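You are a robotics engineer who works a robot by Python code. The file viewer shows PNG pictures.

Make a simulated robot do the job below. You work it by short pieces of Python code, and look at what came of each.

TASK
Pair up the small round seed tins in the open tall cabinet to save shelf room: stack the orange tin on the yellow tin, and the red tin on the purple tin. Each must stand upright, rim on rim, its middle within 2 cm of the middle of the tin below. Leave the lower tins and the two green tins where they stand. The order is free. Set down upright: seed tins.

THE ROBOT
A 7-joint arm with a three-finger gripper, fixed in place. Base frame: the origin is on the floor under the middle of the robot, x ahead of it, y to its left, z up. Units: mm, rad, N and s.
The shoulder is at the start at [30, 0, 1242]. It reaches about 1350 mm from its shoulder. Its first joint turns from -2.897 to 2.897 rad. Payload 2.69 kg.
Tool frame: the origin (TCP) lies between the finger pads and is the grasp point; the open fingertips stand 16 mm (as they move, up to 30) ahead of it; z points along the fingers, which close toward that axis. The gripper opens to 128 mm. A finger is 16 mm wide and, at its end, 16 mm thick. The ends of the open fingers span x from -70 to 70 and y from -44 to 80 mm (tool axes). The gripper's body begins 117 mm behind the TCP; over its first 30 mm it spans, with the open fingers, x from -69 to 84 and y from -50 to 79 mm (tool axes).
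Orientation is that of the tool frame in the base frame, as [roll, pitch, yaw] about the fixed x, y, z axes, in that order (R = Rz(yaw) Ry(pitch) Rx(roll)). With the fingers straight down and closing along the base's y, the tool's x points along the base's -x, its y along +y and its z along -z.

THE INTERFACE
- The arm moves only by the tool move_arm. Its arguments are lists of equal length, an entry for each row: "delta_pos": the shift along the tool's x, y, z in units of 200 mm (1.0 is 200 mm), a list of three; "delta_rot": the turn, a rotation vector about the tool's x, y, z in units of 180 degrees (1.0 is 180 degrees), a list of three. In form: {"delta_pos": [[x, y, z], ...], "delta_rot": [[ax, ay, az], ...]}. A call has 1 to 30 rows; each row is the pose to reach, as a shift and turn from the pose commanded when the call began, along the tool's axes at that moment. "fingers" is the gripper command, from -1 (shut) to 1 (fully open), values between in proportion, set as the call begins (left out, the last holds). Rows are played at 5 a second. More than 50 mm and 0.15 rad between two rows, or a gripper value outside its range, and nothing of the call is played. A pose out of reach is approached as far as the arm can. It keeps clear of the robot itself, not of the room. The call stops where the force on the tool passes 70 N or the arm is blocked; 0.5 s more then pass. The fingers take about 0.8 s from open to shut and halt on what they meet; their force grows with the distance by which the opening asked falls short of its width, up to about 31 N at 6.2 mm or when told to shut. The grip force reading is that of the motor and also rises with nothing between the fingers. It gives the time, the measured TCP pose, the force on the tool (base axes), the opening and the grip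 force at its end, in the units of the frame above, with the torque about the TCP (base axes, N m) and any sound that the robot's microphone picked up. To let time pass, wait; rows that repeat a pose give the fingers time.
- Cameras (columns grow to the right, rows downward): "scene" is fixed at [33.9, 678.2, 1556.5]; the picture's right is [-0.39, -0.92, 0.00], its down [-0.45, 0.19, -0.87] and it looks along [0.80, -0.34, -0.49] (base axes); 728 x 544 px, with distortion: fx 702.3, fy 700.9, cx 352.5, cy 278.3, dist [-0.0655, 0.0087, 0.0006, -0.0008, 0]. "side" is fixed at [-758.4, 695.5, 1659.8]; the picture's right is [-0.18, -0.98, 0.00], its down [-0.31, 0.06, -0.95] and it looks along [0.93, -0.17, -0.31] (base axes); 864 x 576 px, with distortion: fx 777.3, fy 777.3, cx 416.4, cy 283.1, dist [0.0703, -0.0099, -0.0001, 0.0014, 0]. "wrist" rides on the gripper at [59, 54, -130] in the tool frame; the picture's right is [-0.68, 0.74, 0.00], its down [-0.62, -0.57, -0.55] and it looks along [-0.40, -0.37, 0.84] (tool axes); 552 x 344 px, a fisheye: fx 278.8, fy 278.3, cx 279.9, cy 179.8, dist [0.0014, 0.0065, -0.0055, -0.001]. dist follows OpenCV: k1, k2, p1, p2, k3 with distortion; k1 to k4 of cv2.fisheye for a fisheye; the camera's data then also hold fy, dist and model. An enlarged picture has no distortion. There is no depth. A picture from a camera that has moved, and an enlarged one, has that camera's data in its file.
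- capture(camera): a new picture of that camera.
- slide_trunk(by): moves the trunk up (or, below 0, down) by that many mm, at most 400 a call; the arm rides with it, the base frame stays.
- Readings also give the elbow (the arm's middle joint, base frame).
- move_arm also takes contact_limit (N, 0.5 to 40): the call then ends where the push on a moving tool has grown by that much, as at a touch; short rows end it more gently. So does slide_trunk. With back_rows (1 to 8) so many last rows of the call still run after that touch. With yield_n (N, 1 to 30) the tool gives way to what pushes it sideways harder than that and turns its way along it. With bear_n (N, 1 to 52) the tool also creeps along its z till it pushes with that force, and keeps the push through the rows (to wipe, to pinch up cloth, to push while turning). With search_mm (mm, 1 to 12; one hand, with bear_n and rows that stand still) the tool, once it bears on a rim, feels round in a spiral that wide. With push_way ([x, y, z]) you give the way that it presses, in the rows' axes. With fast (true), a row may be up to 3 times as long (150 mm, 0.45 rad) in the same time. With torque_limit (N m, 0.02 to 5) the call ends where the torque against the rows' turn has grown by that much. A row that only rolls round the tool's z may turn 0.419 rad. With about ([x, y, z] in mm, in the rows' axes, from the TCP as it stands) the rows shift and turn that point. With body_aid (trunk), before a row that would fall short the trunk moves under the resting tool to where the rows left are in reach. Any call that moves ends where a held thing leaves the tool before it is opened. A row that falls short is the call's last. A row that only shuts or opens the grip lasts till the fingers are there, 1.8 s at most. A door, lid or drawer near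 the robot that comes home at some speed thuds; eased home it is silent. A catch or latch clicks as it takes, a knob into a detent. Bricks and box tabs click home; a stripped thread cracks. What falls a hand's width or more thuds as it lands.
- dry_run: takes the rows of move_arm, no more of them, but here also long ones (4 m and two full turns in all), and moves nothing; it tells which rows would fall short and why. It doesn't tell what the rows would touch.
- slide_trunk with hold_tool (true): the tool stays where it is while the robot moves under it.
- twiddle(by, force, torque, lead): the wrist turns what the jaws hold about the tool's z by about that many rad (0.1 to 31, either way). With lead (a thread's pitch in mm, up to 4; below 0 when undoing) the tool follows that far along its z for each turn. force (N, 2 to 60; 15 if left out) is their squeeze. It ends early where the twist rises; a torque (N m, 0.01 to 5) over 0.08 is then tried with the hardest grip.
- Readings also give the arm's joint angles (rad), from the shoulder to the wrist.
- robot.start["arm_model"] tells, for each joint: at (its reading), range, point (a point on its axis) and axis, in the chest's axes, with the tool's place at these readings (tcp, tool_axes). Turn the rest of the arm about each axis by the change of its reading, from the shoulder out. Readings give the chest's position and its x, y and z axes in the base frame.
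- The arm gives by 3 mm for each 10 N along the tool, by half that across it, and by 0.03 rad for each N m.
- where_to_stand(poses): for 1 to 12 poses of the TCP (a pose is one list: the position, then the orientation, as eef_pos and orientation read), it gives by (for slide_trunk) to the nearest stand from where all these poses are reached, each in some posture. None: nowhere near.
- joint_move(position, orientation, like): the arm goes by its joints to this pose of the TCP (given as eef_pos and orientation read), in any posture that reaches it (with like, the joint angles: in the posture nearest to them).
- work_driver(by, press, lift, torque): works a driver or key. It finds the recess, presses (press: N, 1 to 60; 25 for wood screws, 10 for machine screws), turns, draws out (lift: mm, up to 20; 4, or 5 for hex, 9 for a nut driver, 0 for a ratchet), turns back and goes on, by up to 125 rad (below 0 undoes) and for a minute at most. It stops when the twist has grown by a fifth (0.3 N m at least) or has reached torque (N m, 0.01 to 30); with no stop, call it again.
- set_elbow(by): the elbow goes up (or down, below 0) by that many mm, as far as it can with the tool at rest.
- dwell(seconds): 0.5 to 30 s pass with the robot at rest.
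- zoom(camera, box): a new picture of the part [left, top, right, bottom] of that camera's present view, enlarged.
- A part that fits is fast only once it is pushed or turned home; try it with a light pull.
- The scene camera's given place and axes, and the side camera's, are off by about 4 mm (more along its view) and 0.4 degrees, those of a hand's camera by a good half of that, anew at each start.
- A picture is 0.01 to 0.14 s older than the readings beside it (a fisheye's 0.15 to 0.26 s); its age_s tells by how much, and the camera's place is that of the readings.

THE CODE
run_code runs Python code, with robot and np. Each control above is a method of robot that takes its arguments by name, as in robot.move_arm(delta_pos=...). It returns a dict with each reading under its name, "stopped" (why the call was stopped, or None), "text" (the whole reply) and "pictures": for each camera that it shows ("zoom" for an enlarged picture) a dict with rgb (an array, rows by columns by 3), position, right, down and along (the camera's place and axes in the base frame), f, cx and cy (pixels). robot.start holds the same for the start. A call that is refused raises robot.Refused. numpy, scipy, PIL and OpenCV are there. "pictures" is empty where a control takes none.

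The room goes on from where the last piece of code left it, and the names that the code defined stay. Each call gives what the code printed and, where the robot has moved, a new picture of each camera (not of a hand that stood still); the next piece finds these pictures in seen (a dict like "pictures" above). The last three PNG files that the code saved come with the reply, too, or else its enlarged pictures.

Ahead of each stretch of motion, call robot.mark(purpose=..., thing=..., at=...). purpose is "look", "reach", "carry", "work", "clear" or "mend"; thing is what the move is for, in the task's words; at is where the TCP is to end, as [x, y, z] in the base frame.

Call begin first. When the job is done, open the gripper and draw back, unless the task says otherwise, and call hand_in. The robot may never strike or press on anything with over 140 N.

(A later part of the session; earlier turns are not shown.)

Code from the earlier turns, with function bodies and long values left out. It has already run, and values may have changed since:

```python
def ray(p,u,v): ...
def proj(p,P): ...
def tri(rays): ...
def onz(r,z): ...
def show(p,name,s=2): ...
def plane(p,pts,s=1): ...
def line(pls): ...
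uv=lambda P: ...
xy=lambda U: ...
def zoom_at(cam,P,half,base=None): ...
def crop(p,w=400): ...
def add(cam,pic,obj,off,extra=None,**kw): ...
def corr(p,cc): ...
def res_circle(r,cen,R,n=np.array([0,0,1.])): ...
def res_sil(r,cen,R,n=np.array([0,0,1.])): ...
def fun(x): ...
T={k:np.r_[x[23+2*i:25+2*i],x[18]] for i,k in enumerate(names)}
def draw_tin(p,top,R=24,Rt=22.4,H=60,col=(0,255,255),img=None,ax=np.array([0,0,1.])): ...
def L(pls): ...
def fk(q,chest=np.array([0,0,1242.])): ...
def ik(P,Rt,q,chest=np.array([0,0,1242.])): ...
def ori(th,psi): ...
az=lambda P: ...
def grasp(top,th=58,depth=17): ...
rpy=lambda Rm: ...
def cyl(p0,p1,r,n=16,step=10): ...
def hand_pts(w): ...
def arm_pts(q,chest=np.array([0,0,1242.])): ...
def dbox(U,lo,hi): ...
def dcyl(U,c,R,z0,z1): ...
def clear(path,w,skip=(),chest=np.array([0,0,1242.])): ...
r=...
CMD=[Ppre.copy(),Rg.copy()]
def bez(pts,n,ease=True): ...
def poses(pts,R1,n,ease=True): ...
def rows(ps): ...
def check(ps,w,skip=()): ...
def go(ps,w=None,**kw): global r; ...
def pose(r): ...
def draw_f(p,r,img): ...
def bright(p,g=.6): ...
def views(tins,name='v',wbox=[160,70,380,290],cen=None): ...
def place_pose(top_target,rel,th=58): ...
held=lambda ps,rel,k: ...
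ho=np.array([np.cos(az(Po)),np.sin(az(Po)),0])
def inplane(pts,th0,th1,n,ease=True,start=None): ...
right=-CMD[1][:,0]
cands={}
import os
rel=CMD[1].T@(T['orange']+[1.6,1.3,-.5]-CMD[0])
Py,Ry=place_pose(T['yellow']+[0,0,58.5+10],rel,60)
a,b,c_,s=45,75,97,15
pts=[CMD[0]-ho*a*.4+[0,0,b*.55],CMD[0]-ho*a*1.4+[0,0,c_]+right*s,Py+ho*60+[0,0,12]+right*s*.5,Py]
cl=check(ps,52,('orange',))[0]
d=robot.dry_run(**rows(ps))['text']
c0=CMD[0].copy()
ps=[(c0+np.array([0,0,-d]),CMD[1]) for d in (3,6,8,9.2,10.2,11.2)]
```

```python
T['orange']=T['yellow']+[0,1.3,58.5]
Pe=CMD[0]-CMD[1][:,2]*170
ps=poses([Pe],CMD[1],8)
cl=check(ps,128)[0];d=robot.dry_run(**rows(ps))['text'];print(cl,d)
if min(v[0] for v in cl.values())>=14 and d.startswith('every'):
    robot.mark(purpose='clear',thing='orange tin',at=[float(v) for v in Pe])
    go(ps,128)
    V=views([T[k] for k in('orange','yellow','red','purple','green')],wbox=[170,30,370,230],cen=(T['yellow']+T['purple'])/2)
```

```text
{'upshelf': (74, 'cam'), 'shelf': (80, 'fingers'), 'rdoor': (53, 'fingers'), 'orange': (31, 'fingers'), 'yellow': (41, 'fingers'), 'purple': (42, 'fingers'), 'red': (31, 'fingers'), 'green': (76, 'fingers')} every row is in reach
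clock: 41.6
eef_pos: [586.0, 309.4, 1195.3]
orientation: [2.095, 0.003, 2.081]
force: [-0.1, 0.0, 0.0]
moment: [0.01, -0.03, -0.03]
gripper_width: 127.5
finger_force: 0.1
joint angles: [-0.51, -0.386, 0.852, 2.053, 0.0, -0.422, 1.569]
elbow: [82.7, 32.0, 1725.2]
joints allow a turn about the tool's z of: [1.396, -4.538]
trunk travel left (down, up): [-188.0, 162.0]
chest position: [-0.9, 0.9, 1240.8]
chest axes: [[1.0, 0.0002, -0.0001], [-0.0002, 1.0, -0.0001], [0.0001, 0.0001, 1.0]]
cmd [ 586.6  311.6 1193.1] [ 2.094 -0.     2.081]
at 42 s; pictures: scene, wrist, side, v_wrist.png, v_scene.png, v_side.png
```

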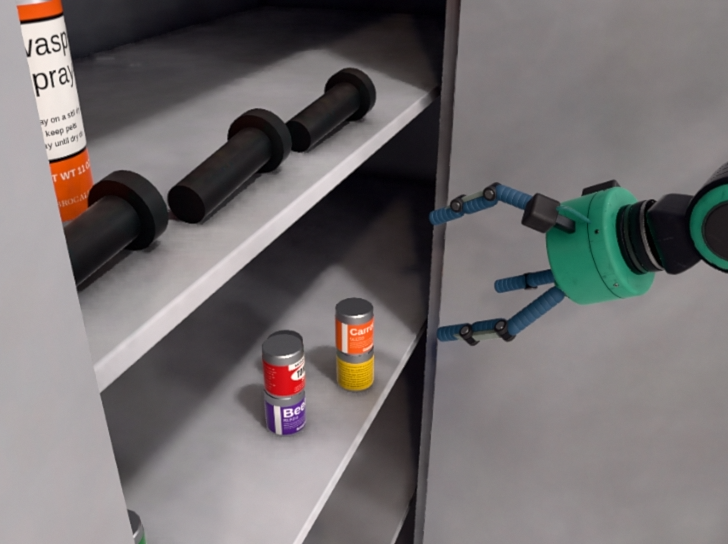

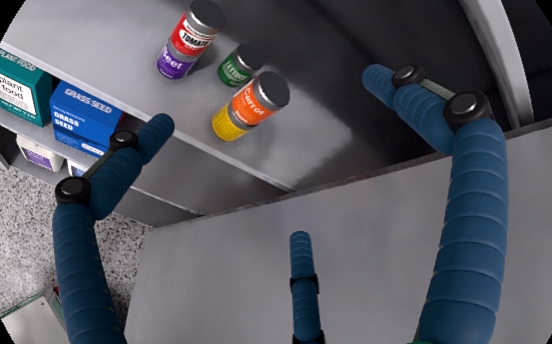

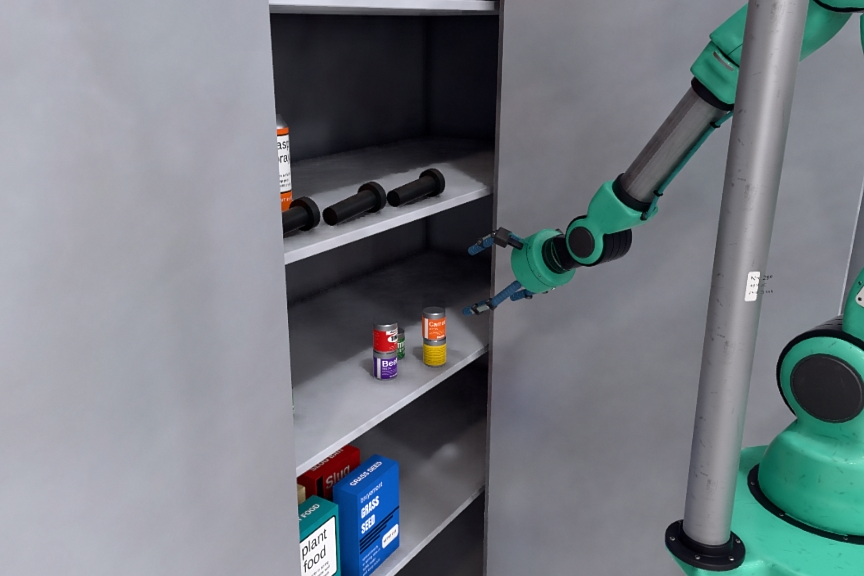

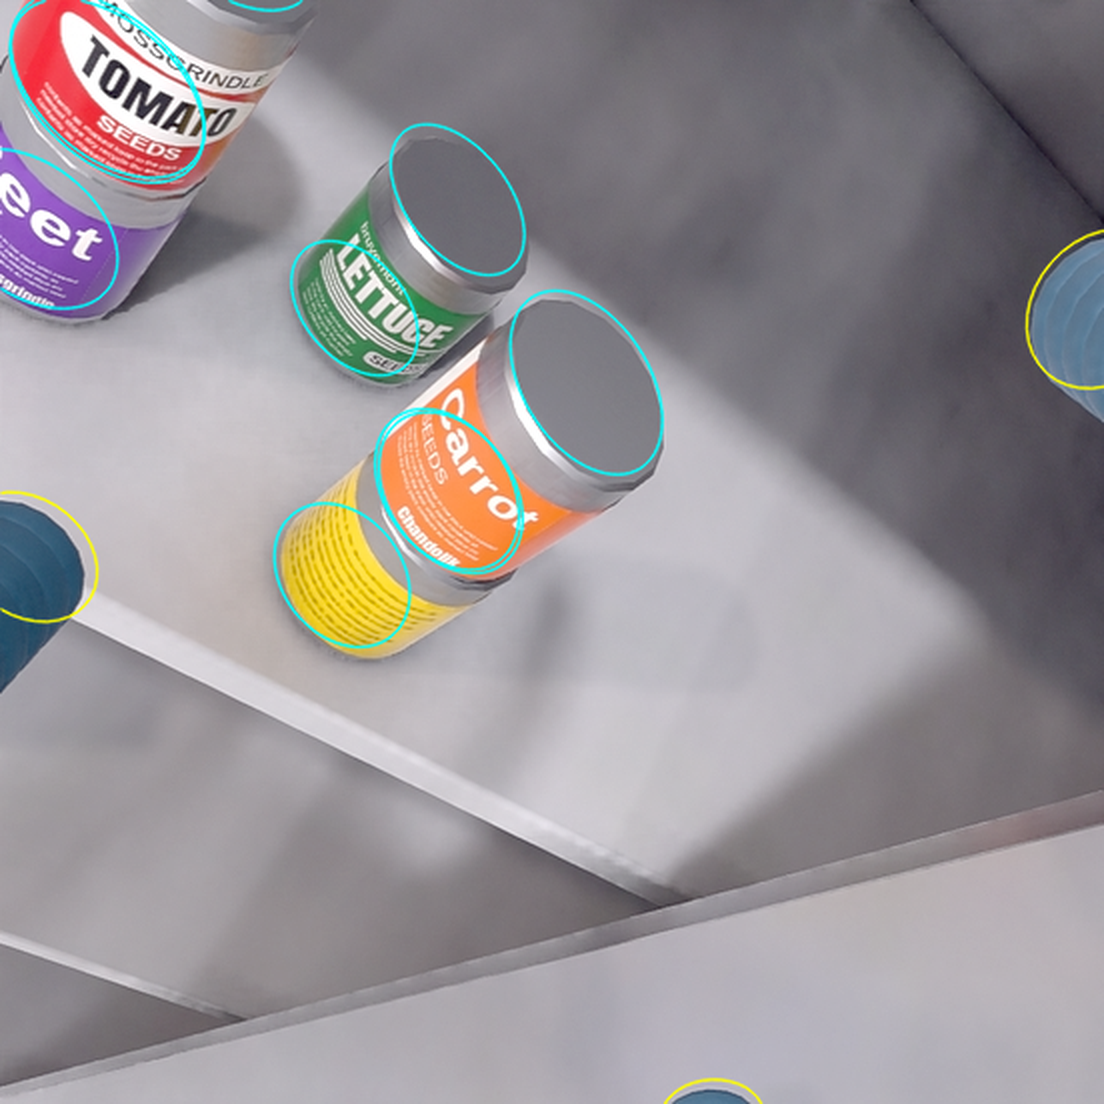

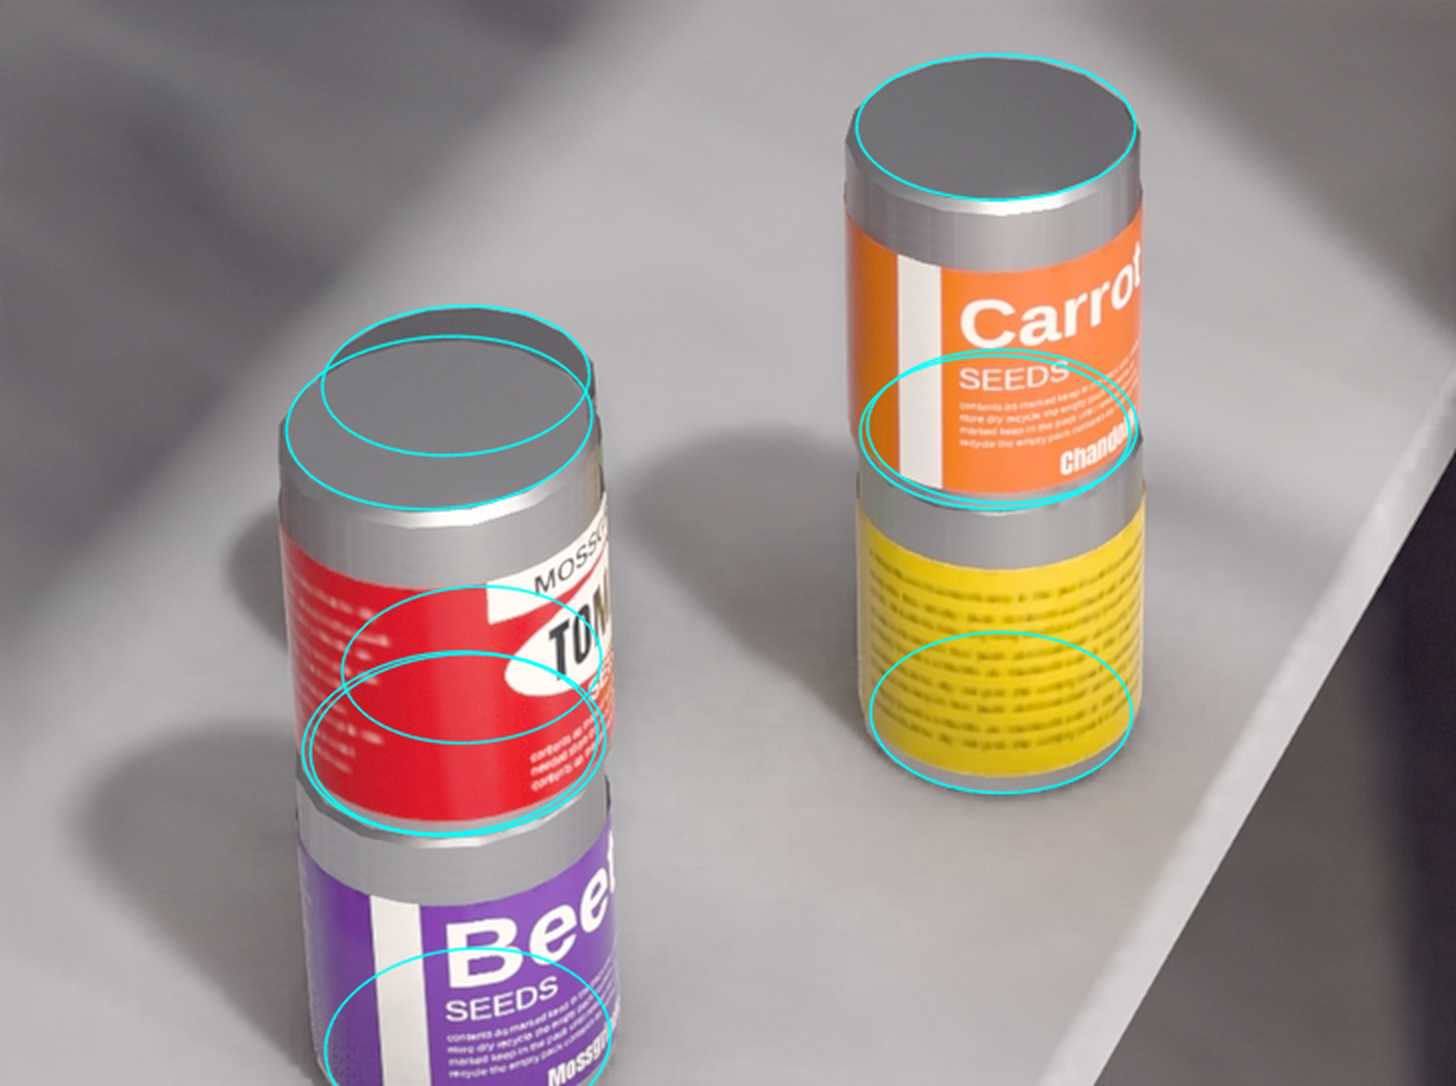

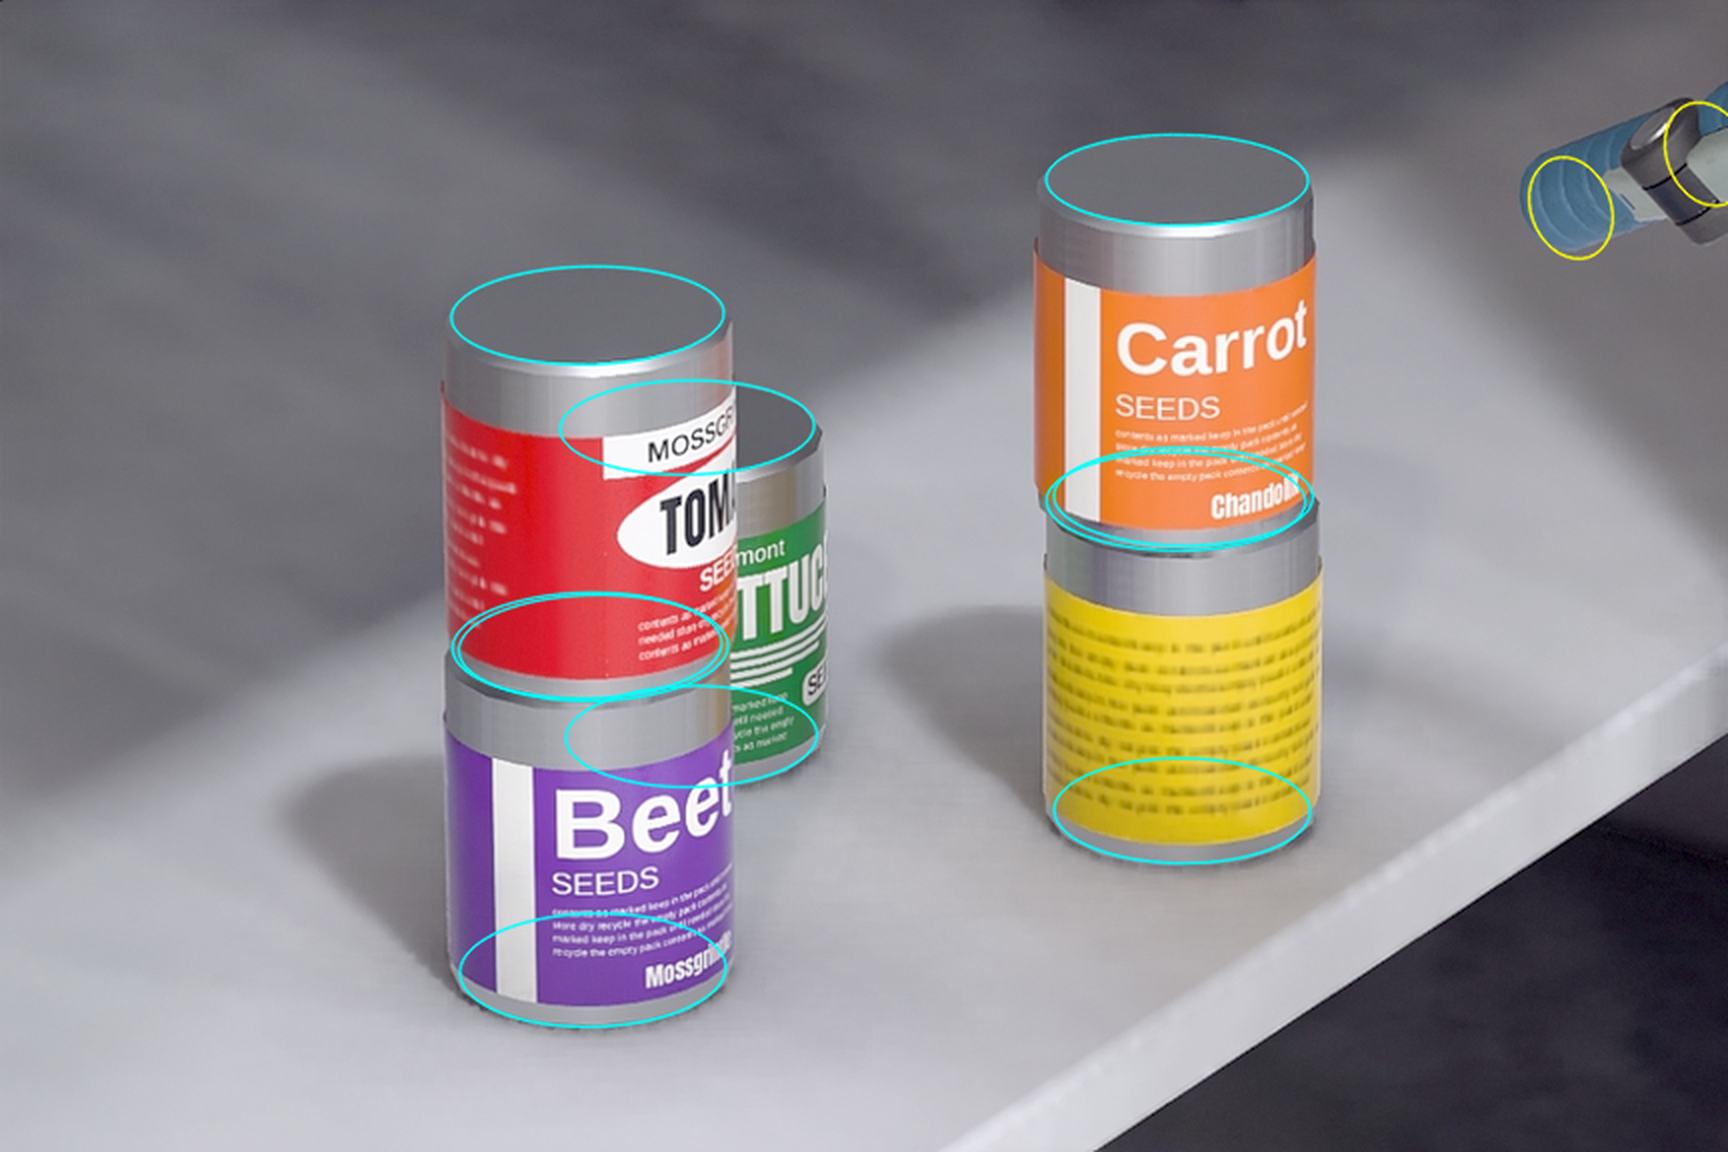

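Request:
hand_in()

```text
Handed in.
```

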